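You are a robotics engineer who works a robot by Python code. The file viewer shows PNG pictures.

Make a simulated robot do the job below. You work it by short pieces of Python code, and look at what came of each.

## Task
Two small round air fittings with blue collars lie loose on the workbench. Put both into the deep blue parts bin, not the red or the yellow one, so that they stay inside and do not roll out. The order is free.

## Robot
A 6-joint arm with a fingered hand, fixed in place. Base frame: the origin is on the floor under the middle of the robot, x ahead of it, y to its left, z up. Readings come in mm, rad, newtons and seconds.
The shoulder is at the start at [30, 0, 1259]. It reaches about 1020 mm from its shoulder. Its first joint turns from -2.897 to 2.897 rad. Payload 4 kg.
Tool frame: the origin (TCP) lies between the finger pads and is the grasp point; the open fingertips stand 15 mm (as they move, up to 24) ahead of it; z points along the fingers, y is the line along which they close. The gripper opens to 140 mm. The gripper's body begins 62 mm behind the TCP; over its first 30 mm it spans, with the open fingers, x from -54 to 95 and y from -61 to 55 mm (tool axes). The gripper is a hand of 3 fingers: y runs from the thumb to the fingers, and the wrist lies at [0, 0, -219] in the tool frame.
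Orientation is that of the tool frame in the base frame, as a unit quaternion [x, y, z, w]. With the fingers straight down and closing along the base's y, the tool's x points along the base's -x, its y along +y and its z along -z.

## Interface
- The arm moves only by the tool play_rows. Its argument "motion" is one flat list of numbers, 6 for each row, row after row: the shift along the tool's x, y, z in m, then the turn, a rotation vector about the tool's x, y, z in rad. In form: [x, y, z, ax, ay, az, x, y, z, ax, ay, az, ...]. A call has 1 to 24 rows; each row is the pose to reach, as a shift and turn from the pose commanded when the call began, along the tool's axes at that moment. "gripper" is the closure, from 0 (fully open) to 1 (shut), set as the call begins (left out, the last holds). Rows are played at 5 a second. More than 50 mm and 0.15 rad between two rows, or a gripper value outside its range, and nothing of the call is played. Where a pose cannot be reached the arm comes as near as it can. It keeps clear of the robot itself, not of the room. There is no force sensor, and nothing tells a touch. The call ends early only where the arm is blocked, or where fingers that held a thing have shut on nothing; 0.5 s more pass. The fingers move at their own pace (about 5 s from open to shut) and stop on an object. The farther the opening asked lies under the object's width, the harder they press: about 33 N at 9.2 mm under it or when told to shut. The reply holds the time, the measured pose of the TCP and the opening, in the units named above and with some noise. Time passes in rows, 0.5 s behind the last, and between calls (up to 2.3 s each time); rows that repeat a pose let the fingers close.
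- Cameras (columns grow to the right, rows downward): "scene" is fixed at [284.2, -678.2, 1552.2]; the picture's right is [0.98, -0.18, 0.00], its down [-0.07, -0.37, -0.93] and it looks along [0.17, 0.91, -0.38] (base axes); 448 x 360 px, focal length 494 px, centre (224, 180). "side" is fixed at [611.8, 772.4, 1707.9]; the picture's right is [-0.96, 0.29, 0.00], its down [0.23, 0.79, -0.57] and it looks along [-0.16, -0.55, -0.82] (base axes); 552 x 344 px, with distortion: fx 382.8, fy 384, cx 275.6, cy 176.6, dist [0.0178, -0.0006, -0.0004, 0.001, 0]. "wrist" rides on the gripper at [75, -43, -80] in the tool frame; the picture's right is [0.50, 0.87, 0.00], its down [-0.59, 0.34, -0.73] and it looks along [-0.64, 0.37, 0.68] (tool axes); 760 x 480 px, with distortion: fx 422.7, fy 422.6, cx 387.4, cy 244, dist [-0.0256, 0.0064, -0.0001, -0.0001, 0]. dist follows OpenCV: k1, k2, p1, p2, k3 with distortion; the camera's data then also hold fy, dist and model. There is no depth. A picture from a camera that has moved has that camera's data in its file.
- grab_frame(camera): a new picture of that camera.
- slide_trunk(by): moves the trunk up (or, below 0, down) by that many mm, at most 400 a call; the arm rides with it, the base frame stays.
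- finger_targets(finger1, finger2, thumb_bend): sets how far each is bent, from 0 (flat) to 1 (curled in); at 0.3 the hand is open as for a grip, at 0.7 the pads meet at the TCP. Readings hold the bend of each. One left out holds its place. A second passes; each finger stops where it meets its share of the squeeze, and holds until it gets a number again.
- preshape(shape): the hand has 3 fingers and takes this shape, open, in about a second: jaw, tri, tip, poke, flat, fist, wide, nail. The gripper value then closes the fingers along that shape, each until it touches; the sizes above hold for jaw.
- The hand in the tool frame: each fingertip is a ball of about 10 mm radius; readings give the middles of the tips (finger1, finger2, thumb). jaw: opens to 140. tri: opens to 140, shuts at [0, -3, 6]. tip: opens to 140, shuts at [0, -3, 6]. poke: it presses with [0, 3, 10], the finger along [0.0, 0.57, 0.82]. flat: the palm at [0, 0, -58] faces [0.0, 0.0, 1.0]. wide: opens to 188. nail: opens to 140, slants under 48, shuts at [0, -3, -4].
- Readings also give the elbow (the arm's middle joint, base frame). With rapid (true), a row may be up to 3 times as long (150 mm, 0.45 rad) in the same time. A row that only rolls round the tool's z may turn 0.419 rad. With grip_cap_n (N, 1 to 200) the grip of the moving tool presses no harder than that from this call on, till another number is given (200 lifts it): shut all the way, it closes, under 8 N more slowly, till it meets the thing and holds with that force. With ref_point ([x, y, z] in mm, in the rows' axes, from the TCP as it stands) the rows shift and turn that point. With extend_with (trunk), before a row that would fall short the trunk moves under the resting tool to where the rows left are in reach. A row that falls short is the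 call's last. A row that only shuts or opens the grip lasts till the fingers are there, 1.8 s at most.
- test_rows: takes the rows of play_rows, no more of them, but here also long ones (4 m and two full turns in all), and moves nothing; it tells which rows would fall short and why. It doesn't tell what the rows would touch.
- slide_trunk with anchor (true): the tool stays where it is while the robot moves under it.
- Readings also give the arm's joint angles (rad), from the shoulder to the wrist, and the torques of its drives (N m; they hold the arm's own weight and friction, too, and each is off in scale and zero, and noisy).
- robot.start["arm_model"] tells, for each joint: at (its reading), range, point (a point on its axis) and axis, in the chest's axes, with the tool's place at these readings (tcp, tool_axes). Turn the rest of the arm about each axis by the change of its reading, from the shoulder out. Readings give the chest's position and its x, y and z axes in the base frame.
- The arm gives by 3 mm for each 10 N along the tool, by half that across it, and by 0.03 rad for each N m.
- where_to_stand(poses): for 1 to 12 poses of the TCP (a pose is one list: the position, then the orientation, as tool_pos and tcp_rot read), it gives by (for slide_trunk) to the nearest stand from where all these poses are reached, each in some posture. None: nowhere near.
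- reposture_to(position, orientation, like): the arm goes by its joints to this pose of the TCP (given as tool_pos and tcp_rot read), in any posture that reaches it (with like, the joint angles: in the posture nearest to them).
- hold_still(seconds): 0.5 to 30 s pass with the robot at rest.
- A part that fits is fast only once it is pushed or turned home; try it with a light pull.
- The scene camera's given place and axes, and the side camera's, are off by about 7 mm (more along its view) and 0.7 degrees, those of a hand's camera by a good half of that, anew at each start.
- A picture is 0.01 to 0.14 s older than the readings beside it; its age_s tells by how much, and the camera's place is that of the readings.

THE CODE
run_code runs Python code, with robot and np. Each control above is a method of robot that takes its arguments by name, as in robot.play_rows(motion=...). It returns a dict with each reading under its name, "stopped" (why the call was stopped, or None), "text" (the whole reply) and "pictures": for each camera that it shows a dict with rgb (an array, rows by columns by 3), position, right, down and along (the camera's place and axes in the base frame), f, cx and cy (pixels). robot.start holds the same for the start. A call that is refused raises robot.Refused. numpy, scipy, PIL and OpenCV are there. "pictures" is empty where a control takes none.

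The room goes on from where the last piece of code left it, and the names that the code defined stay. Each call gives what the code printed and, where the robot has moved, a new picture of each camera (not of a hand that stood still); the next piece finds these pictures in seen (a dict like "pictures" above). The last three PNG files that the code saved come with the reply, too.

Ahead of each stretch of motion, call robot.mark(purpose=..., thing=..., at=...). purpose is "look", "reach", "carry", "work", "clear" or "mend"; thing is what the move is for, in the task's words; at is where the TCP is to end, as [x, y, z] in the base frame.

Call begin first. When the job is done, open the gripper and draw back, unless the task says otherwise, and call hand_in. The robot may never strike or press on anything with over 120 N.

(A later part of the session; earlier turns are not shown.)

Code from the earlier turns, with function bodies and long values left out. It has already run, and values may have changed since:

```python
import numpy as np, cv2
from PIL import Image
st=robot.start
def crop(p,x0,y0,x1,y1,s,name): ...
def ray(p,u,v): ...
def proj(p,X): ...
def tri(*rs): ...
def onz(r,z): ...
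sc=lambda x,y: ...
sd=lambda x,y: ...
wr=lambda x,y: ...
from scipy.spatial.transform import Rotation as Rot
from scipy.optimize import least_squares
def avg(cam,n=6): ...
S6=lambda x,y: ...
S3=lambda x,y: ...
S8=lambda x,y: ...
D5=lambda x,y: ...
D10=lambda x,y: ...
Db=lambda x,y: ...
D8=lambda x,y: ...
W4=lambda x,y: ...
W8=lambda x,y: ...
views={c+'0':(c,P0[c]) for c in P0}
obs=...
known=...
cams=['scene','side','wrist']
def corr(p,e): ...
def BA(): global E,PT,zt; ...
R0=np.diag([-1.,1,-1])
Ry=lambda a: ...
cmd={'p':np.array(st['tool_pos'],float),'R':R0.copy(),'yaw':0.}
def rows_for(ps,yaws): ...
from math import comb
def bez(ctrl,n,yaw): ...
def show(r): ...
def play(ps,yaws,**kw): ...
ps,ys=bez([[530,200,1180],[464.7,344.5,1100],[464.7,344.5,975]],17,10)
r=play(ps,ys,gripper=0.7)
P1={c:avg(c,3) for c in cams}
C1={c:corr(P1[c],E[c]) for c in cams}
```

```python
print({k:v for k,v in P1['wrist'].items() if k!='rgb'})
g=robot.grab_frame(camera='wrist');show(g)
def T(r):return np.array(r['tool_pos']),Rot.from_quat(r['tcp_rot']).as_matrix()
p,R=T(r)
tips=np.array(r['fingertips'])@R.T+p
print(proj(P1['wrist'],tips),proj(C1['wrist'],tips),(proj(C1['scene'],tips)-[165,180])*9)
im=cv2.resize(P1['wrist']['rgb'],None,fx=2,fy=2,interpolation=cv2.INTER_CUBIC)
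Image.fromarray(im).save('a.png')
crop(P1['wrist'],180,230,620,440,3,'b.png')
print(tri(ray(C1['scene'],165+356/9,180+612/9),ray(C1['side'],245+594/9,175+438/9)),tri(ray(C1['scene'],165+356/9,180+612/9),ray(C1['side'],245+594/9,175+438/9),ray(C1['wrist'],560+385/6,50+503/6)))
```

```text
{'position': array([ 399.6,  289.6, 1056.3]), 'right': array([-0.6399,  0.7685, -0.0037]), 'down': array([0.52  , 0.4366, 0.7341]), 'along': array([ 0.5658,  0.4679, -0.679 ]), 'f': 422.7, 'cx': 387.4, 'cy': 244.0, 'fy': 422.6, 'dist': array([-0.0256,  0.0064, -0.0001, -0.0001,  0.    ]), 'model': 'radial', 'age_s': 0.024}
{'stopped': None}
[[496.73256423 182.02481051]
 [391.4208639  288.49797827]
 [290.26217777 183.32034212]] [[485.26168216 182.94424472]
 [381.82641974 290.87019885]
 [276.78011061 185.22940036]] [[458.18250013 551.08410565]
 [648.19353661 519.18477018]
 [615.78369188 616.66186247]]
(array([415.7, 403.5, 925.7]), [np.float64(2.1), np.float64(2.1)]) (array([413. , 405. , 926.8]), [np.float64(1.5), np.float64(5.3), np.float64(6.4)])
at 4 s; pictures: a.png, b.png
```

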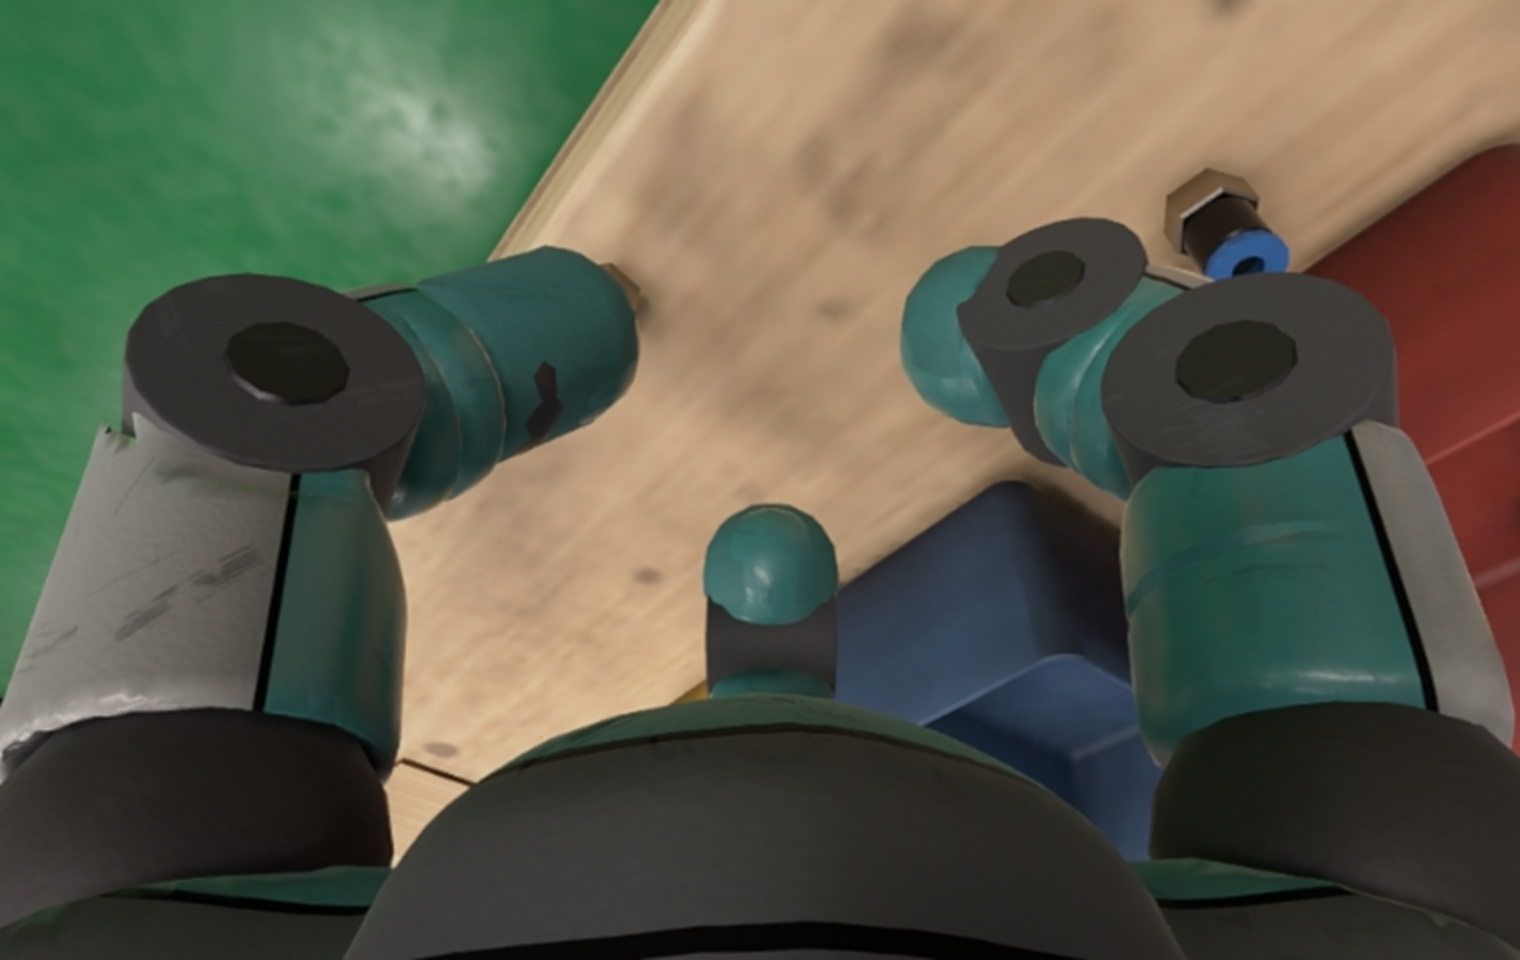

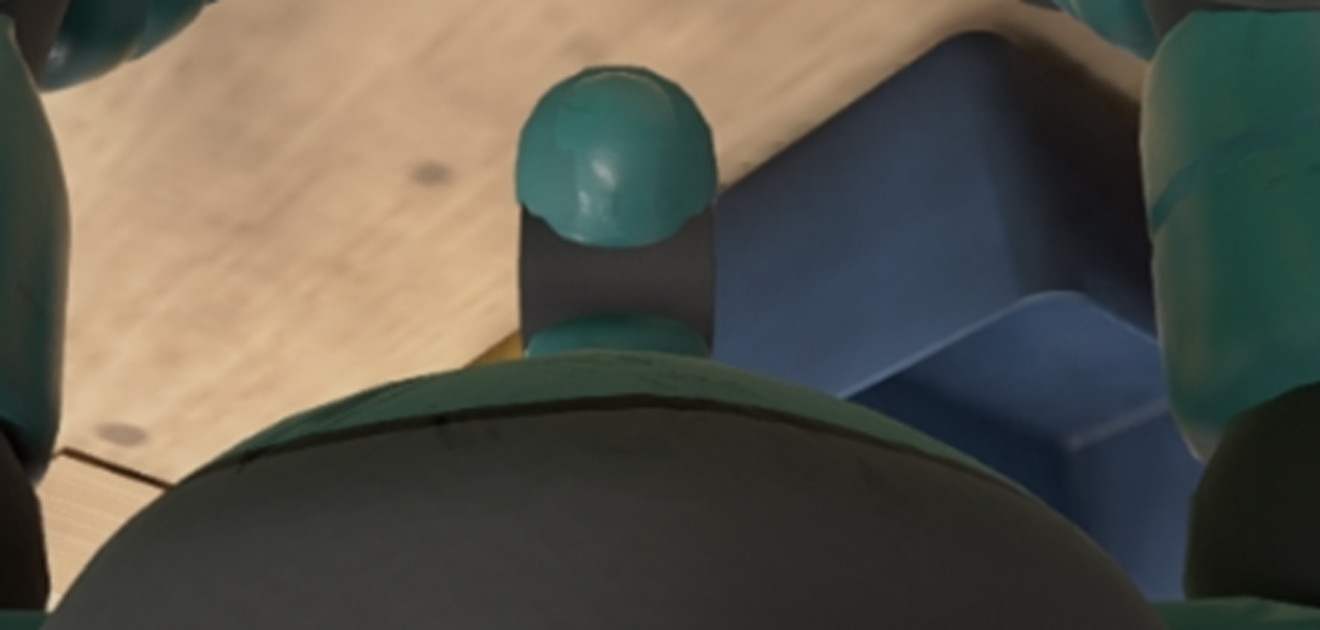

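```python
for c in cams: views[c+'1']=(c,P1[c])
W3=lambda x,y:('wrist1',180+x/3,230+y/3)
obs['k6'].append(W3(431,173));obs['k2'].append(W3(122,434));obs['c1'].append(W3(63,452))
obs['k7']+= [('wrist1',613,0.5),('side1',245+674/9,175+380/9),('scene1',165+267/9,180+745/9)]
obs['k9']=[('wrist1',832/2,309/2),('side1',245+340/9,175+436/9)]
obs['A2']=[('scene1',165+356/9,180+612/9),('side1',245+594/9,175+438/9),('wrist1',560+385/6,50+503/6)]
obs['r1']=[('scene1',165+155/9,180+457/9),('side1',245+880/9,175+448/9)]
obs['r2']=[('scene1',165+490/9,180+430/9),('side1',245+507/9,175+546/9)]
known+=[(tips[0],('scene1',165+448/9,180+556/9),1.5),(tips[2],('scene1',165+617/9,180+620/9),1.5)]
TP={'wrist1':(p,R)}
def BA():
    global E,PT,zt,V,ball
    names=list(obs)
    wv=[v for v in views if v[0]=='w']
    X0=[tri(*[ray(views[v][1],a,b) for v,a,b in obs[n]])[0] for n in names]
    sig=np.r_[[5,5,8,.01,.01,.01]*2,[2.5,2.5,4,.006,.006,.006],[.4,.4,.4,.002,.002,.002]*len(wv)];m=len(sig)
    x0=np.r_[np.zeros(m),900,31,6,np.ravel(X0)]
    def mk(x):
        e={c:x[6*i:6*i+6] for i,c in enumerate(cams)}
        return {v:corr(p,e[c]+(x[18+6*wv.index(v):24+6*wv.index(v)] if v in wv else 0)) for v,(c,p) in views.items()},e
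    def f(x):
        V,e=mk(x)
        r=[x[:m]/sig,(x[m+1:m+3]-[31,6])/3]
        for i,n in enumerate(names):
            X=x[m+3+3*i:m+6+3*i]
            for v,a,b in obs[n]: r.append((proj(V[v],X)[0]-[a,b])/(0.4 if v[0]=='s' else 0.8))
            if n[0]=='k': r.append([(X[2]-x[m])/0.2])
        for X,(v,a,b),s in known: r.append((proj(V[v],np.array(X,float))[0]-[a,b])/s)
        w=corr(views['wrist1'][1],e['wrist']);pp,RR=TP['wrist1']
        for ang,uv,s in[(30,(495.5,168),2.),(150,(385.3,285.7),1.),(270,(275,168),2.)]:
            X=pp+RR@[x[m+1]*np.cos(np.radians(ang)),x[m+1]*np.sin(np.radians(ang)),x[m+2]]
            r.append((proj(w,X)[0]-uv)/s)
        return np.concatenate(r)
    s=least_squares(f,x0,x_scale=np.r_[sig,np.ones(len(x0)-m)*3])
    sd_=np.sqrt(np.diag(np.linalg.inv(s.jac.T@s.jac)))
    V,E=mk(s.x);zt=s.x[m];ball=s.x[m+1:m+3]
    PT={n:s.x[m+3+3*i:m+6+3*i] for i,n in enumerate(names)}
    print('cost',s.cost,len(s.fun)-len(x0),'max',abs(s.fun).max(),'zt',zt,sd_[m],'ball',ball)
    for c in cams:print(c,E[c].round(4))
    print(s.x[18:m].round(4))
    for i,n in enumerate(names):print(n,PT[n].round(1),sd_[m+3+3*i:m+6+3*i].round(1))
np.set_printoptions(suppress=True)
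BA()
w=V['wrist1']
for xy in[(140,290),(263,203),(375,236),(133,390)]: print('hex',onz(ray(w,560+xy[0]/6,50+xy[1]/6),zt))
for xy in[(612,263),(640,291)]: print('hexB',onz(ray(w,xy[0]/2,xy[1]/2),zt))
for xy in[(560,515),(1060,170)]: print('redfoot',onz(ray(w,560+xy[0]/6,50+xy[1]/6),zt))
# finger joints in tool frame: intersect with side plane of finger
wc=corr(P1['wrist'],E['wrist'])
def fing(uv,ang,off):
    o,d=ray(wc,uv[0]/2,uv[1]/2);o=R.T@(o-p);d=R.T@d
    a=np.radians(ang);er=np.array([np.cos(a),np.sin(a),0]);n=np.array([-np.sin(a),np.cos(a),0]);n*=np.sign(n@o)
    X=o+d*(off-n@o)/(n@d);return round(X@er,1),round(X[2],1)
for off in(10,12):
  print(off,'f1 mid',fing((1237,361),30,off+.5),'outer',fing((1395,360),30,off),'inner',fing((1102,385),30,off),'dist',fing((1046,279),30,off),fing((1146,260),30,off-1),'thumb',fing((287,363),270,off+.5),fing((126,355),270,off))
```

```text
cost 79.72067905536467 73 max 8.549370346864436 zt 899.983961612726 1.5870042336671346 ball [32.66971863  7.6000337 ]
scene [-5.5129 -3.2752  9.8717 -0.0021 -0.0115 -0.0029]
side [ 3.5925  0.7616 -4.364  -0.0025 -0.005  -0.008 ]
wrist [0.612  2.0009 2.5346 0.0061 0.0107 0.0051]
[ 0.0861 -0.0561 -0.0898  0.0011  0.0011  0.0008 -0.1088  0.0581  0.1036
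 -0.0004 -0.     -0.0001]
k1 [691.6 356.  900. ] [1.4 1.4 1.6]
k2 [734.1 396.1 900. ] [1.6 1.4 1.6]
k3 [697.7 434.8 900. ] [1.7 2.  1.6]
k4 [923.8 396.7 900. ] [2.1 1.8 1.6]
k5 [965.4 452.3 900. ] [2.3 1.9 1.6]
k6 [583.3 395.8 900. ] [1.3 1.3 1.6]
k7 [387.3 381.8 900. ] [1.1 1.3 1.6]
h1 [832.1 397.3 903.1] [1.9 1.7 2.1]
h2 [844.4 518.2 903.5] [2.  1.8 2.2]
c1 [751.3 387.4 901.4] [1.6 1.4 1.7]
c2 [767.6 545.1 903.2] [1.8 1.8 2. ]
nut [910.8 577.9 900.7] [5.7 9.  5.8]
At [464.7 345.9 923.9] [1.2 1.5 1.7]
Bt [504.3 331.8 923.8] [1.2 1.5 1.7]
b1 [481.1 443.2 960.4] [1.3 1.6 1.8]
b2 [575.5 443.1 959.2] [1.3 1.6 1.8]
b3 [480.4 598.7 960.7] [1.5 1.8 2.2]
b4 [575.3 600.4 959.3] [1.6 1.8 2.2]
k9 [476.3 372.8 900. ] [1.1 1.2 1.6]
A2 [410.4 407.6 928.4] [1.1 1.5 1.7]
r1 [360.8 442.7 960.5] [1.4 1.7 1.8]
r2 [456.  442.4 960.4] [1.3 1.6 1.8]
hex [414.  405.8 900. ]
hex [405.4 406.5 900. ]
hex [401.8 414.3 900. ]
hex [418.3 412.1 900. ]
hexB [497.6 329.3 900. ]
hexB [499.6 337.7 900. ]
redfoot [403.8 444.6 900. ]
redfoot [370.4 444.2 900. ]
10 f1 mid (np.float64(53.3), np.float64(-21.8)) outer (np.float64(63.3), np.float64(-27.4)) inner (np.float64(42.2), np.float64(-18.0)) dist (np.float64(41.2), np.float64(0.9)) (np.float64(51.2), np.float64(-1.7)) thumb (np.float64(54.5), np.float64(-22.5)) (np.float64(64.7), np.float64(-27.2))
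12 f1 mid (np.float64(52.8), np.float64(-23.7)) outer (np.float64(62.5), np.float64(-29.1)) inner (np.float64(42.2), np.float64(-20.0)) dist (np.float64(41.2), np.float64(-1.7)) (np.float64(50.8), np.float64(-4.2)) thumb (np.float64(54.1), np.float64(-24.4)) (np.float64(63.9), np.float64(-28.9))
at 4 s; pictures: none, as the robot has not moved
```

```python
print({c:P1[c]['age_s'] for c in cams})
G={c:robot.grab_frame(camera=c) for c in cams}
for c in cams: print(G[c]['text'],G[c]['pictures'][c]['age_s'],np.abs(G[c]['pictures'][c]['rgb'].astype(float)-P1[c]['rgb']).max())
P2={c:G[c]['pictures'][c] for c in cams}
crop(P2['scene'],165,180,285,280,9,'a.png')
crop(P2['side'],245,175,365,265,9,'b.png')
crop(P2['wrist'],560,50,760,200,6,'c.png')
```

```text
{'scene': 0.057, 'side': 0.078, 'wrist': 0.024}
taken 0.057 4.0
taken 0.078 5.0
taken 0.024 19.0
at 4 s; pictures: a.png, b.png, c.png
```

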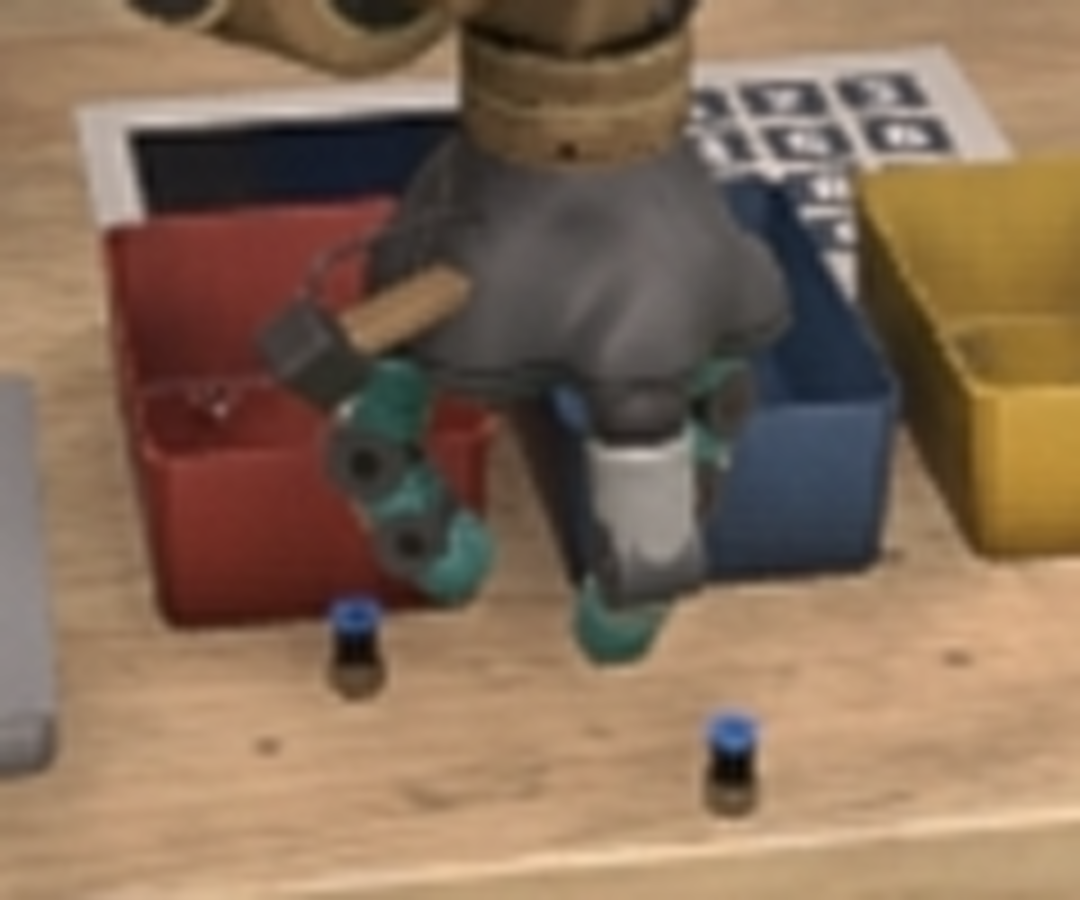

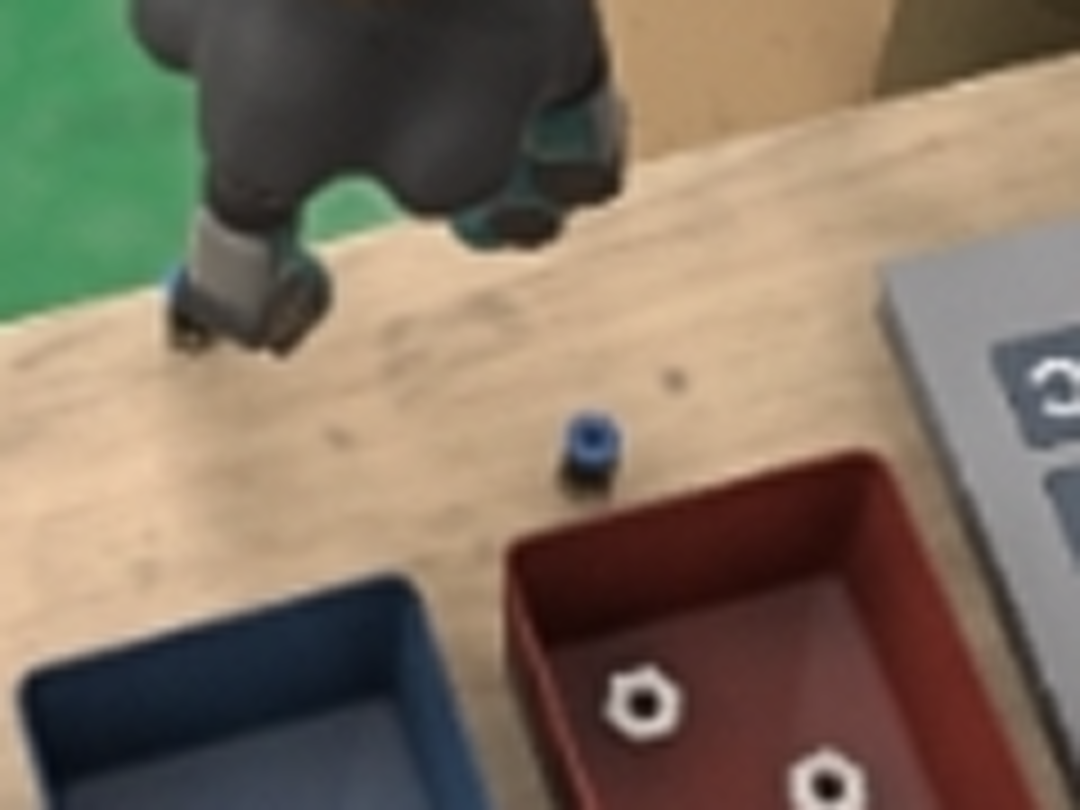

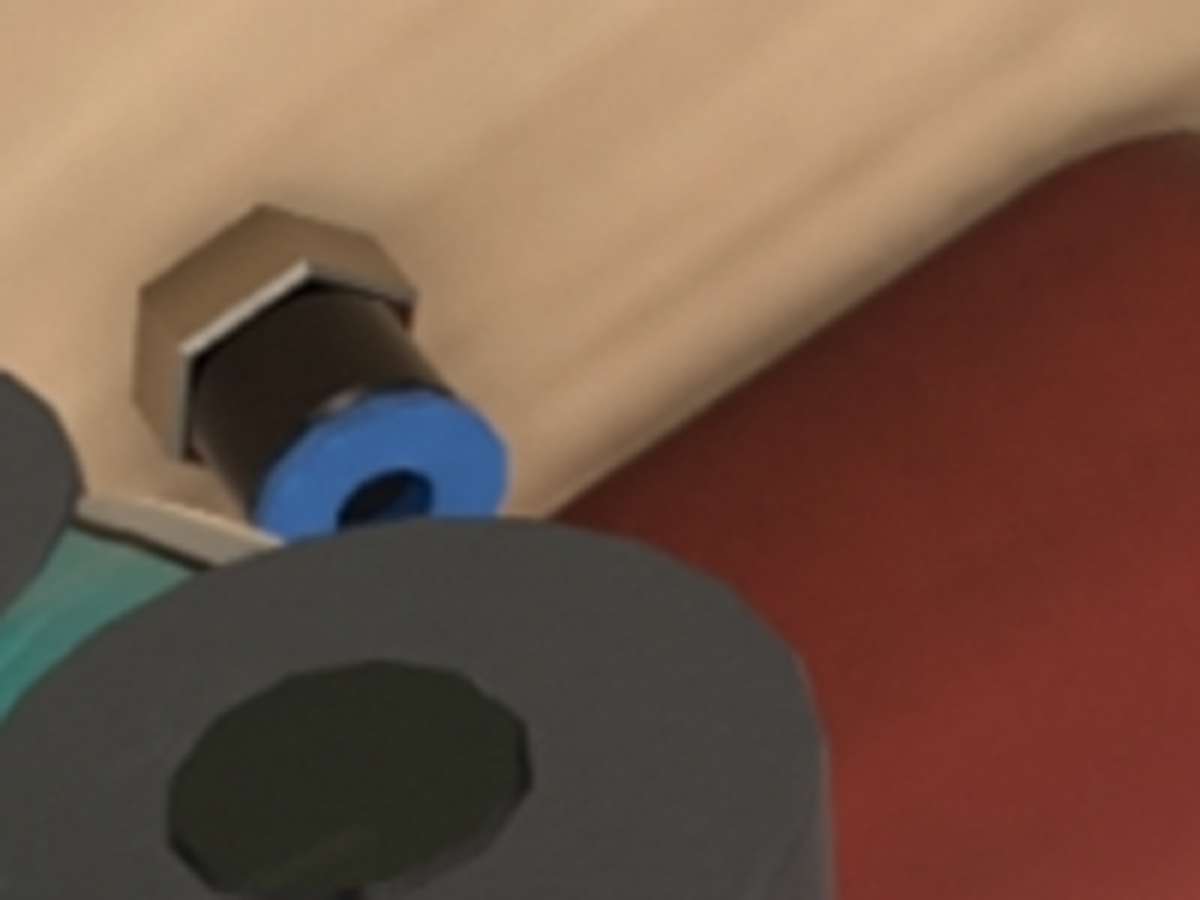

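```python
del obs['A2']
BA()
B=PT['Bt'].copy()
tgt=[B[0],B[1],zt+22]
ps,ys=bez([[B[0],B[1],978],[B[0],B[1],965],tgt],9,25)
print(ps.round(1))
robot.mark(purpose='reach',thing='air fitting with blue collar near the bench edge',at=[float(x) for x in tgt])
r=play(ps,ys)
```

```text
cost 12.84180238311323 70 max 1.5803026433231975 zt 900.0070253063969 1.5900712536657533 ball [33.18545118  7.54930716]
scene [-7.9015 -3.8623  9.5671 -0.0031 -0.0088 -0.0041]
side [ 1.7378  0.1522 -2.8361 -0.003  -0.0044 -0.006 ]
wrist [1.1568 2.2524 0.5657 0.0066 0.0067 0.0049]
[ 0.0487 -0.0177  0.0412  0.0005  0.0004  0.0006  0.0097  0.0246 -0.05
  0.0002  0.0003  0.0001]
k1 [692.6 354.7 900. ] [1.4 1.4 1.6]
k2 [735.3 394.9 900. ] [1.6 1.4 1.6]
k3 [698.6 433.4 900. ] [1.7 2.  1.6]
k4 [924.8 394.8 900. ] [2.1 1.8 1.6]
k5 [966.5 450.2 900. ] [2.3 1.9 1.6]
k6 [584.1 395.3 900. ] [1.3 1.3 1.6]
k7 [386.4 381.5 900. ] [1.1 1.3 1.6]
h1 [833.1 395.6 903.2] [1.9 1.7 2.1]
h2 [845.6 516.4 903.6] [2.  1.9 2.2]
c1 [752.3 386.1 901.8] [1.6 1.4 1.7]
c2 [768.9 543.5 903.2] [1.8 1.8 2. ]
nut [911.4 574.7 901.7] [5.7 8.9 5.8]
At [465.2 345.1 923.8] [1.2 1.5 1.7]
Bt [505.3 330.9 923.5] [1.2 1.5 1.7]
b1 [482.3 442.1 959.9] [1.3 1.6 1.8]
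b2 [576.7 442.  959. ] [1.3 1.6 1.8]
b3 [481.9 597.5 960.1] [1.5 1.8 2.2]
b4 [576.7 599.  959. ] [1.6 1.8 2.2]
k9 [476.1 372.5 900. ] [1.1 1.2 1.6]
r1 [362.  441.8 959.9] [1.4 1.7 1.9]
r2 [457.2 441.4 960. ] [1.3 1.6 1.8]
[[467.5 343.6 975.2]
 [474.9 341.1 975.4]
 [485.6 337.5 974.6]
 [497.2 333.6 969.5]
 [503.5 331.5 957.3]
 [505.  331.  944. ]
 [505.3 330.9 932.7]
 [505.3 330.9 924.9]
 [505.3 330.9 922. ]]
{'stopped': None, 'clock': 6.2, 'tool_pos': [506.7, 331.1, 922.6], 'tcp_rot': [-0.216, 0.976, -0.002, 0.001], 'width': 41.9, 'bend': [0.58, 0.58, 0.58], 'fingertips': [[27.0, 15.6, 5.8], [-26.7, 15.4, 6.0], [-0.2, -30.7, 5.7]], 'joint angles': [-0.609, 1.059, 0.0, 2.641, -0.005, 1.571, -1.398], 'joint torques': [-0.68, -23.63, 0.57, -6.4, 0.13, -0.04, -0.27]}
at 6 s; pictures: scene, wrist, side
```

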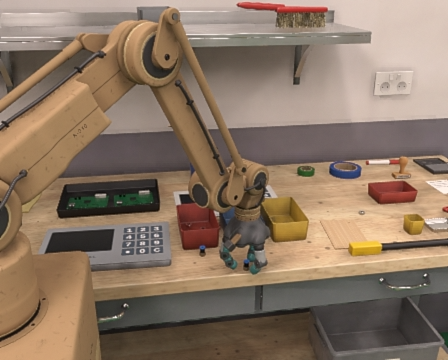

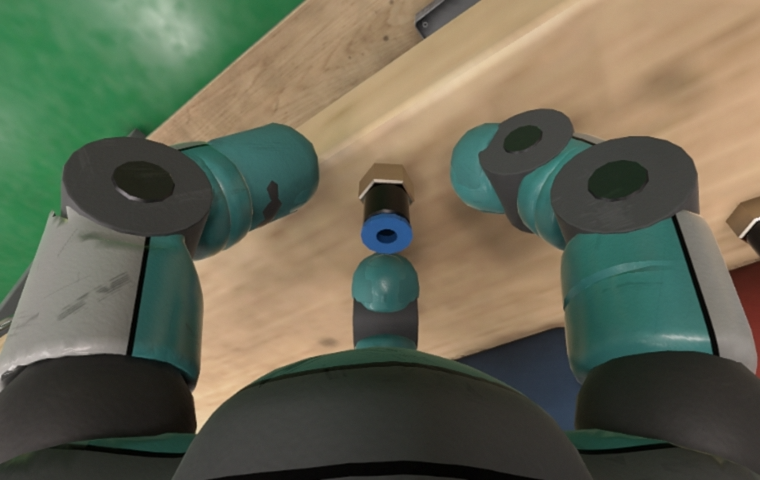

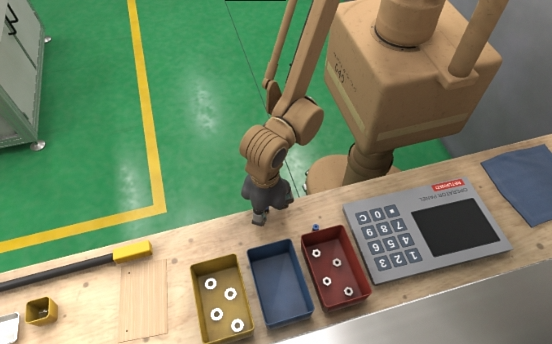

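```python
P2=dict(seen);C2={c:corr(P2[c],E[c]) for c in cams}
crop(P2['wrist'],330,140,450,270,7,'a.png')
crop(P2['side'],285,205,355,255,14,'b.png')
crop(P2['scene'],170,225,240,275,14,'c.png')
print(onz(ray(C2['wrist'],386.5,235.5),923.7),onz(ray(C2['wrist'],375,163),900),onz(ray(C2['wrist'],403,165),900))
print(tri(ray(C2['wrist'],386.5,235.5),ray(V['side0'],*D10(311,217)[1:])))
print(onz(ray(C2['wrist'],361,235),923.7),onz(ray(C2['wrist'],412,235),923.7))
```

```text
[503.5 327.5 923.7] [502.4 320.1 900. ] [496.  325.5 900. ]
(array([505.2, 329.6, 921.1]), [np.float64(0.2), np.float64(0.2)])
[509.  323.4 923.7] [497.8 331.3 923.7]
at 6 s; pictures: a.png, b.png, c.png
```

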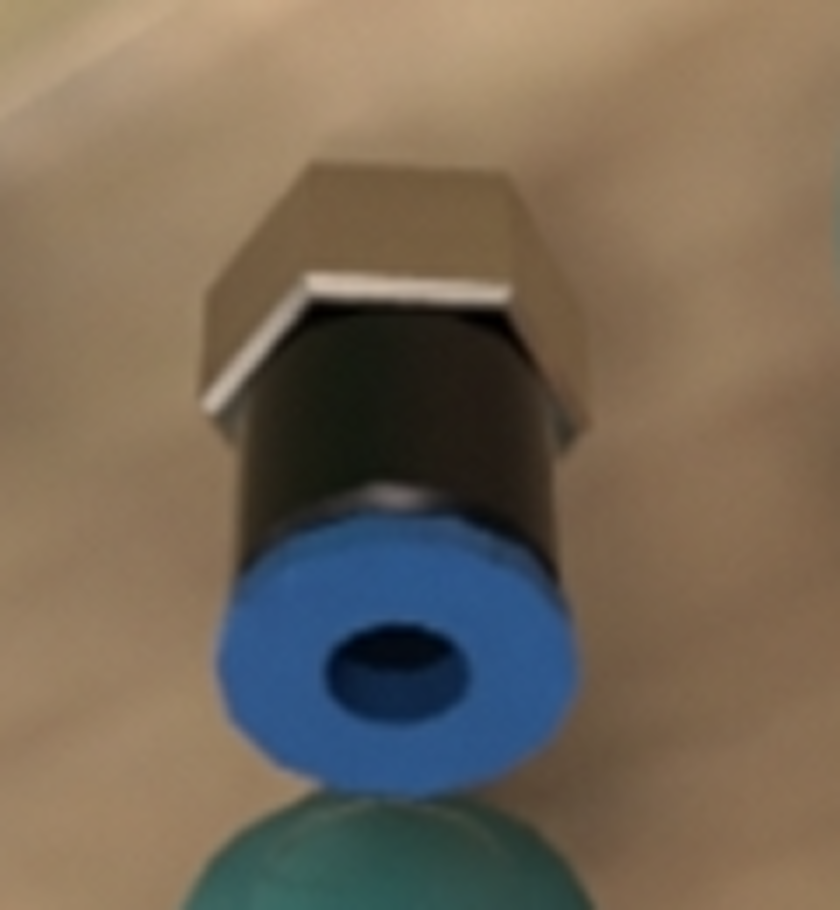

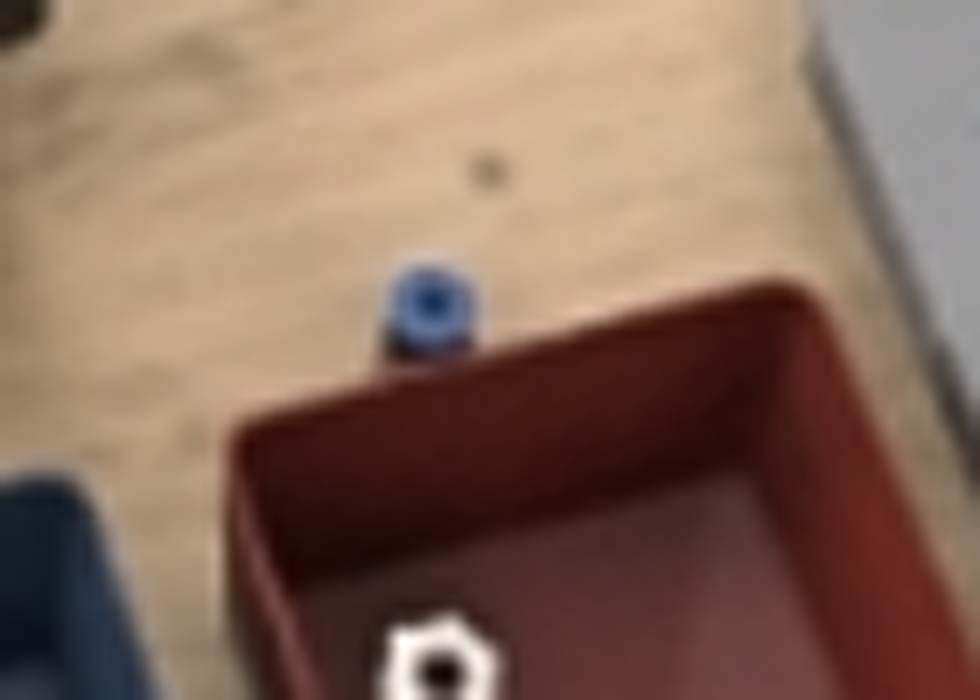

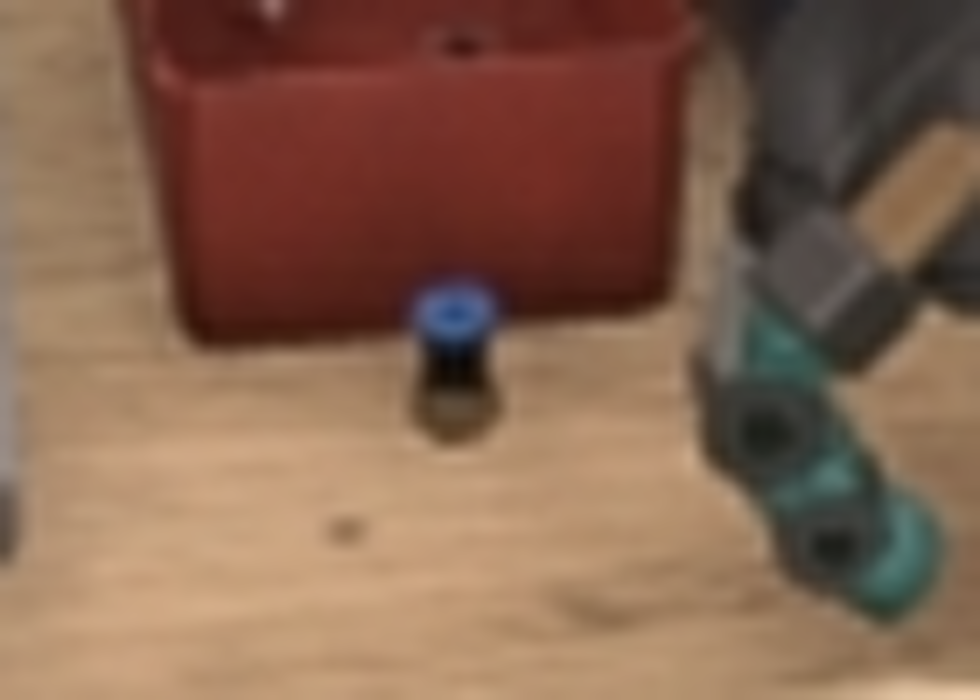

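```python
q=cmd['p']+[-1.2,-1.4,-1.5]
r=play([q]*6,[25]*6,gripper=1.0,grip_cap_n=12)
```

```text
{'stopped': None, 'clock': 7.9, 'tool_pos': [506.3, 328.7, 920.8], 'tcp_rot': [-0.216, 0.976, -0.002, 0.001], 'width': 9.5, 'bend': [0.61, 0.61, 0.68], 'fingertips': [[13.6, 8.4, 7.7], [-13.1, 7.7, 8.1], [-0.5, -13.5, 4.1]], 'joint angles': [-0.607, 1.061, 0.0, 2.646, -0.005, 1.571, -1.4], 'joint torques': [-0.64, -23.28, 0.52, -5.89, -0.15, -0.12, -0.26]}
at 8 s; pictures: scene, wrist, side
```

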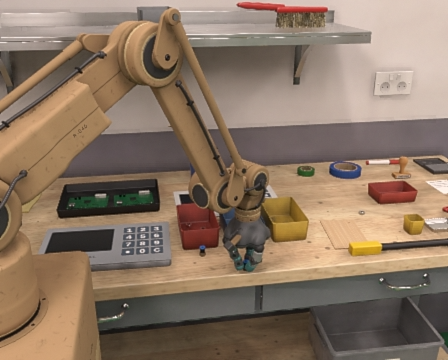

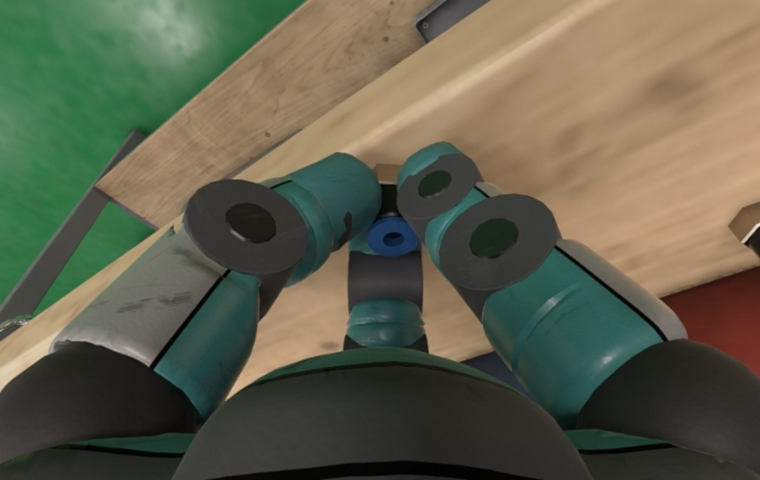

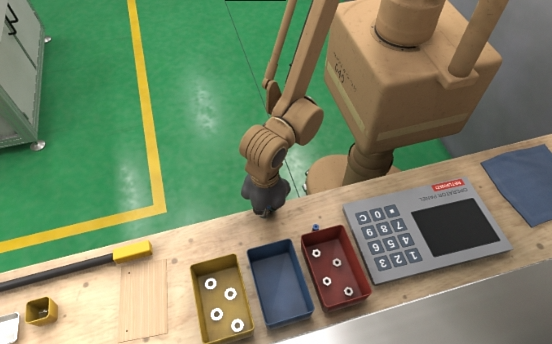

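```python
tgt=[536,535,957]
ps,ys=bez([cmd['p']+[0,0,150],[536,535,1060],tgt],18,30)
print(ps.round(0))
robot.mark(purpose='carry',thing='air fitting into the deep blue parts bin',at=tgt)
r=play(ps,ys)
```

```text
[[ 504.  330.  923.]
 [ 504.  330.  931.]
 [ 504.  331.  944.]
 [ 505.  335.  960.]
 [ 506.  342.  978.]
 [ 508.  355.  997.]
 [ 511.  372. 1013.]
 [ 514.  395. 1025.]
 [ 518.  419. 1032.]
 [ 522.  445. 1034.]
 [ 526.  470. 1030.]
 [ 529.  493. 1022.]
 [ 532.  511. 1009.]
 [ 534.  524.  995.]
 [ 535.  531.  980.]
 [ 536.  534.  968.]
 [ 536.  535.  960.]
 [ 536.  535.  957.]]
{'stopped': None, 'clock': 12.0, 'tool_pos': [535.2, 536.2, 957.1], 'tcp_rot': [-0.257, 0.966, 0.001, 0.001], 'width': 9.3, 'bend': [0.61, 0.62, 0.68], 'fingertips': [[13.5, 8.0, 7.9], [-13.1, 7.2, 6.7], [-0.5, -13.5, 4.1]], 'joint angles': [-0.813, 1.302, 0.0, 2.131, 0.002, 1.567, -1.278], 'joint torques': [-0.84, -28.73, 0.27, -9.79, 0.03, 0.0, -0.26]}
at 12 s; pictures: scene, wrist, side
```

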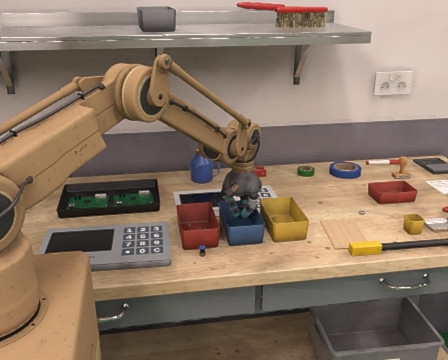

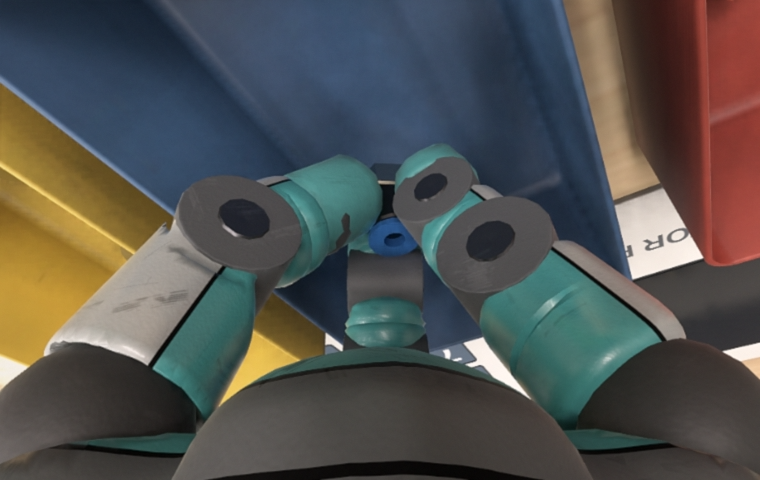

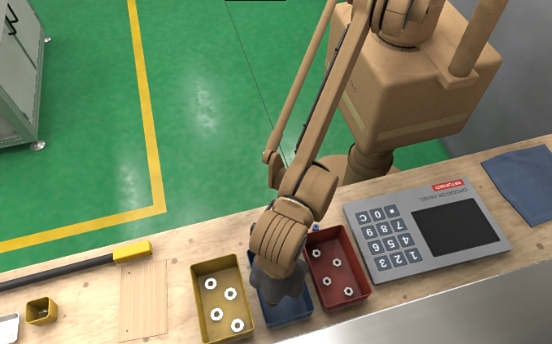

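```python
P3=dict(seen);C3={c:corr(P3[c],E[c]) for c in cams}
for z in(958,960):print([onz(ray(C3['wrist'],*uv),z) for uv in[(0,79),(165,210),(563,0),(629,275)]])
crop(P3['side'],285,205,355,255,14,'b.png')
crop(P3['scene'],170,175,290,270,9,'c.png')
print(tri(ray(C2['side'],285+433/14,205+301/14),ray(C2['scene'],170+455/14,225+310/14)),onz(ray(C2['side'],285+433/14,205+301/14),922))
crop(P2['wrist'],680,170,760,300,7,'a.png')
print([onz(ray(C2['wrist'],*uv),899) for uv in[(726,220),(741,202),(732,270),(759,263)]])
```

```text
[array([579.1, 456.2, 958. ]), array([579.9, 496.8, 958. ]), array([478.6, 498.5, 958. ]), array([479. , 587.9, 958. ])]
[array([577. , 456.3, 960. ]), array([577.7, 495.9, 960. ]), array([479. , 497.6, 960. ]), array([479.4, 584.8, 960. ])]
(array([410.1, 413. , 924.1]), [np.float64(0.1), np.float64(0.1)]) [409.5 412.1 922. ]
[array([417.3, 409.7, 899. ]), array([412.4, 403.1, 899. ]), array([417.7, 442.6, 899. ]), array([408.5, 443.9, 899. ])]
at 12 s; pictures: b.png, c.png, a.png
```

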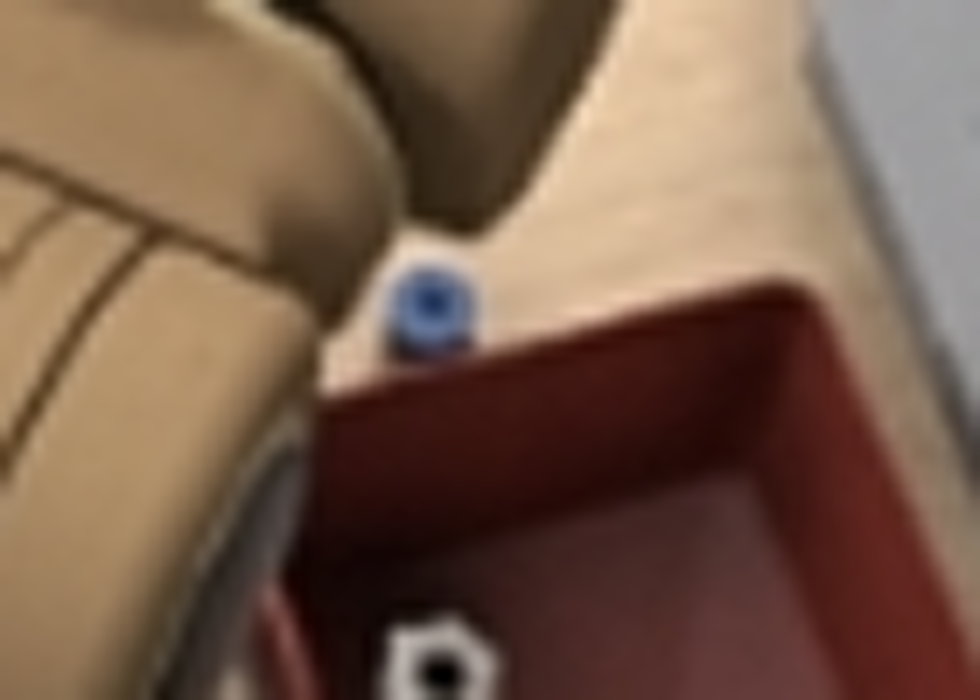

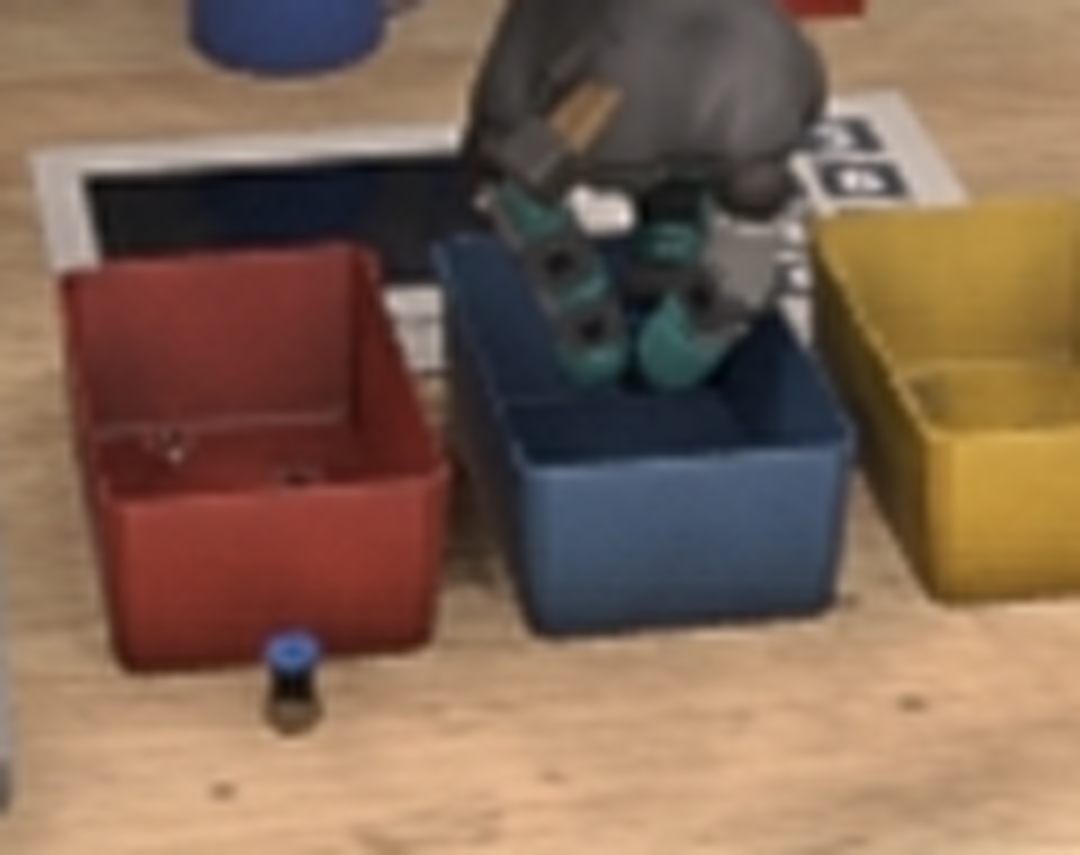

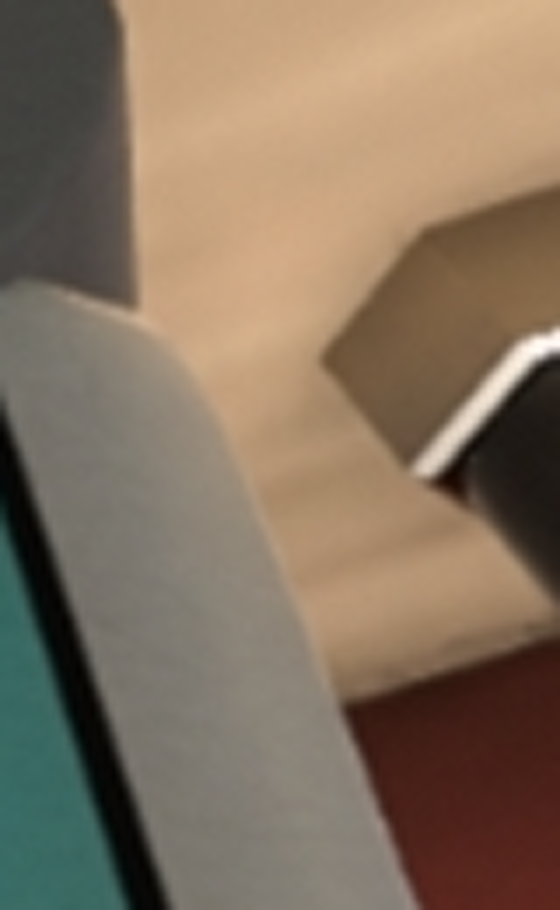

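```python
q=cmd['p']+[1.5,0,-4]
robot.mark(purpose='clear',thing='air fitting in the deep blue parts bin',at=[float(x) for x in q])
r=play([q]*3,[30]*3,gripper=0.83)
```

```text
{'stopped': None, 'clock': 13.1, 'tool_pos': [538.0, 535.1, 954.6], 'tcp_rot': [-0.257, 0.966, 0.001, 0.001], 'width': 25.3, 'bend': [0.67, 0.69, 0.63], 'fingertips': [[20.2, 12.6, 5.2], [-18.1, 10.5, 4.7], [-0.2, -22.2, 5.5]], 'joint angles': [-0.812, 1.312, 0.0, 2.131, 0.002, 1.567, -1.279], 'joint torques': [-0.95, -29.59, 0.38, -9.17, 0.06, -0.08, -0.29]}
at 13 s; pictures: scene, wrist, side
```

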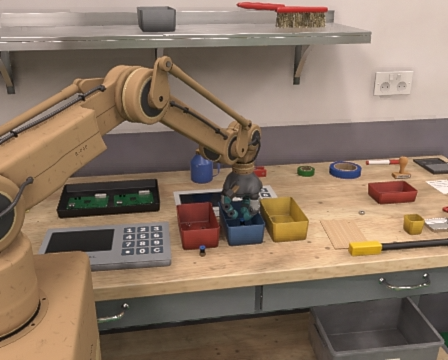

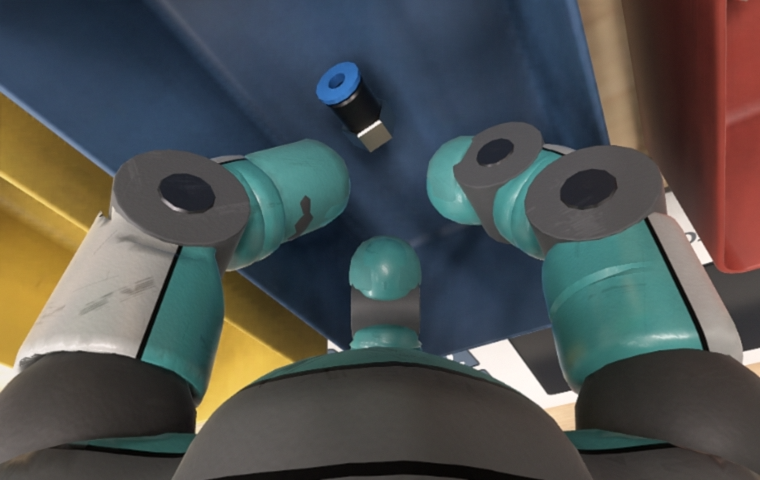

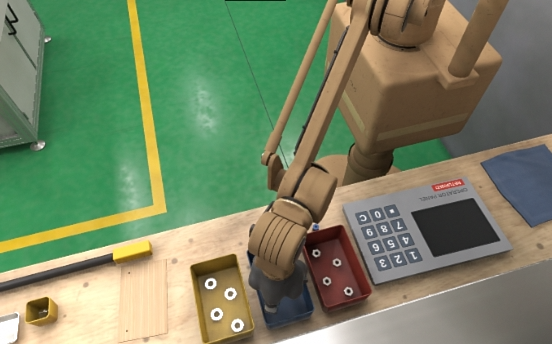

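```python
P4=dict(seen);C4={c:corr(P4[c],E[c]) for c in cams}
p,R=T(r);wc=C4['wrist']
print([onz(ray(wc,*uv),959) for uv in[(0,92),(100,180),(577,0),(609,148)]], onz(ray(wc,355,107),910))
for off in(11,):
  print(off,'f1 mid',fing((1176,380),30,off+.5),'outer',fing((1330,375),30,off),'dist',fing((989,302),30,off),fing((1084,285),30,off-1),'thumb',fing((373,387),270,off+.5),fing((222,380),270,off),'prox outer',fing((1486,700),30,5))
def hand_pts(rt):
    km=(53-(31-rt)*.55,-22.5+(31-rt)*.05);kd=(41.2-(31-rt)*.9,0.)
    pts=[]
    a=np.linspace(0,2*np.pi,40)
    for ang in(30,150,270):
        er=np.array([np.cos(np.radians(ang)),np.sin(np.radians(ang)),0]);n=np.array([-er[1],er[0],0]);ez=np.array([0,0,1.])
        for (kr,kz),rad,hw in [(km,11.5,11.5)]+([(kd,10.3,10.5)] if ang!=270 else []):
            for s in(-1,1): pts+=[er*(kr+rad*np.cos(t))+ez*(kz+rad*np.sin(t))+n*s*hw for t in a]
        for t in np.linspace(0,1,12):
            c=er*(km[0]*(1-t)+42*t)+ez*(km[1]*(1-t)-62*t)
            pts+=[c+12.5*(er*np.cos(u)+n*np.sin(u)) for u in a]
        pts+=[er*rt+6*ez+10.3*np.array([np.cos(u)*np.cos(v),np.sin(u)*np.cos(v),np.sin(v)]) for u in a[::2] for v in np.linspace(-1.57,1.57,13)]
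    return np.array(pts)
def Rt(yaw,tilt):return Rot.from_euler('x',tilt,degrees=True).as_matrix()@Ry(yaw)
A=np.array([409.7,412.3])
for th in(12,15,18,21,24):
  for rt in(22,17.5):
    Rr=Rt(0,th);H=hand_pts(rt)
    W=(H-[0,0,6])@Rr.T
    zp=901-W[:,2].min() if rt==22 else zp
    W=W+[A[0],A[1]-2.5,zp]
    m=W[:,2]<961
    wall=444-(W[m,2]-900)/60*4.5
    print(th,rt,'pivot',zp.round(1),'clear',(wall-W[m,1]).min().round(1),'finger z',(zp+rt/2*np.sin(np.radians(th))).round(1),'thumb z',(zp-rt*np.sin(np.radians(th))).round(1))
print(Rt(0,18))
print([onz(ray(C2['side'],285+x/14,205+y/14),959.5) for x,y in[(300,402),(700,293)]])
```

```text
[array([578.3, 459.1, 959. ]), array([581.5, 482. , 959. ]), array([479.2, 498.6, 959. ]), array([479.5, 531.9, 959. ])] [538.3 518.3 910. ]
11 f1 mid (np.float64(50.0), np.float64(-21.8)) outer (np.float64(60.6), np.float64(-27.1)) dist (np.float64(36.3), np.float64(0.8)) (np.float64(46.4), np.float64(-1.9)) thumb (np.float64(47.8), np.float64(-21.2)) (np.float64(58.5), np.float64(-26.0)) prox outer (np.float64(58.8), np.float64(-53.6))
12 22 pivot 915.9 clear -2.9 finger z 918.1 thumb z 911.3
12 17.5 pivot 915.9 clear -1.7 finger z 917.7 thumb z 912.2
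15 22 pivot 917.0 clear -1.4 finger z 919.8 thumb z 911.3
15 17.5 pivot 917.0 clear -0.2 finger z 919.3 thumb z 912.5
18 22 pivot 918.1 clear 0.2 finger z 921.5 thumb z 911.3
18 17.5 pivot 918.1 clear 1.3 finger z 920.8 thumb z 912.7
21 22 pivot 919.1 clear 1.8 finger z 923.1 thumb z 911.2
21 17.5 pivot 919.1 clear 2.9 finger z 922.3 thumb z 912.8
24 22 pivot 920.2 clear 3.4 finger z 924.7 thumb z 911.2
24 17.5 pivot 920.2 clear 4.5 finger z 923.7 thumb z 913.1
[[-1.          0.          0.        ]
 [ 0.          0.95105652  0.30901699]
 [ 0.          0.30901699 -0.95105652]]
[array([444.6, 439.9, 959.5]), array([378.6, 439.6, 959.5])]
at 13 s; pictures: none, as the robot has not moved
```

```python
from scipy.spatial.transform import Slerp
def rowsR(ps,Rs):
    out=[]
    for p_,R_ in zip(ps,Rs):
        out+=list(cmd['R'].T@(np.array(p_)-cmd['p'])/1000)+list(Rot.from_matrix(cmd['R'].T@R_).as_rotvec())
    return [float(x) for x in out]
def playR(ps,Rs,**kw):
    r=robot.play_rows(motion=rowsR(ps,Rs),**kw)
    cmd['p']=np.array(ps[-1],float);cmd['R']=np.array(Rs[-1]);show(r);return r
def turn(R1,n,a,b):
    u=np.clip((np.arange(1,n+1)/n-a)/(b-a),0,1)
    return Slerp([0,1],Rot.from_matrix([cmd['R'],R1]))(3*u**2-2*u**3).as_matrix()
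def clear(ps,Rs,H):
    out=[]
    for p_,R_ in zip(ps,Rs):
        W=H@R_.T+p_;best=1e9
        for cx in(409.5,529.3,649):
            dx=np.abs(W[:,0]-cx)-49;dy=np.abs(W[:,1]-520)-79.2
            sd2=np.hypot(np.maximum(dx,0),np.maximum(dy,0))+np.minimum(np.maximum(dx,dy),0)+np.clip(959.5-W[:,2],0,60)*.07
            best=min(best,np.hypot(np.maximum(np.abs(sd2)-1,0),np.maximum(W[:,2]-959.5,0)).min())
        out.append(round(float(best),1))
    return out
RG=Rt(0,14);zG=RG[:,2]
GA=np.array([A[0],A[1]-4.5,917.])-6*zG
pre=GA-24*zG
n=17
ps,_=bez([cmd['p']+[0,0,90],pre-115*zG,pre],n,0);Rs=turn(RG,n,.22,.82)
print(GA,ps.round(0),clear(ps,Rs,hand_pts(23.7)))
print(robot.test_rows(motion=rowsR(list(ps)+[GA],list(Rs)+[RG]))['text'])
```

```text
[409.7        406.34846863 922.82177436] [[ 537.  535.  956.]
 [ 537.  534.  963.]
 [ 535.  531.  975.]
 [ 530.  525.  988.]
 [ 521.  515. 1001.]
 [ 510.  501. 1012.]
 [ 496.  484. 1020.]
 [ 481.  466. 1024.]
 [ 466.  448. 1025.]
 [ 450.  431. 1021.]
 [ 436.  416. 1012.]
 [ 424.  404.  999.]
 [ 416.  399.  983.]
 [ 412.  397.  968.]
 [ 410.  398.  956.]
 [ 410.  400.  949.]
 [ 410.  401.  946.]] [8.0, 9.1, 14.0, 21.7, 29.3, 37.0, 45.2, 46.6, 48.4, 47.0, 40.1, 32.2, 23.8, 14.1, 10.2, 9.2, 8.7]
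every row is in reach
fingertips at the last pose, as now bent (base frame): [[389.0, 419.0, 921.0], [430.0, 419.0, 922.0], [410.0, 386.0, 914.0]]
at 13 s; pictures: scene, wrist, side
```

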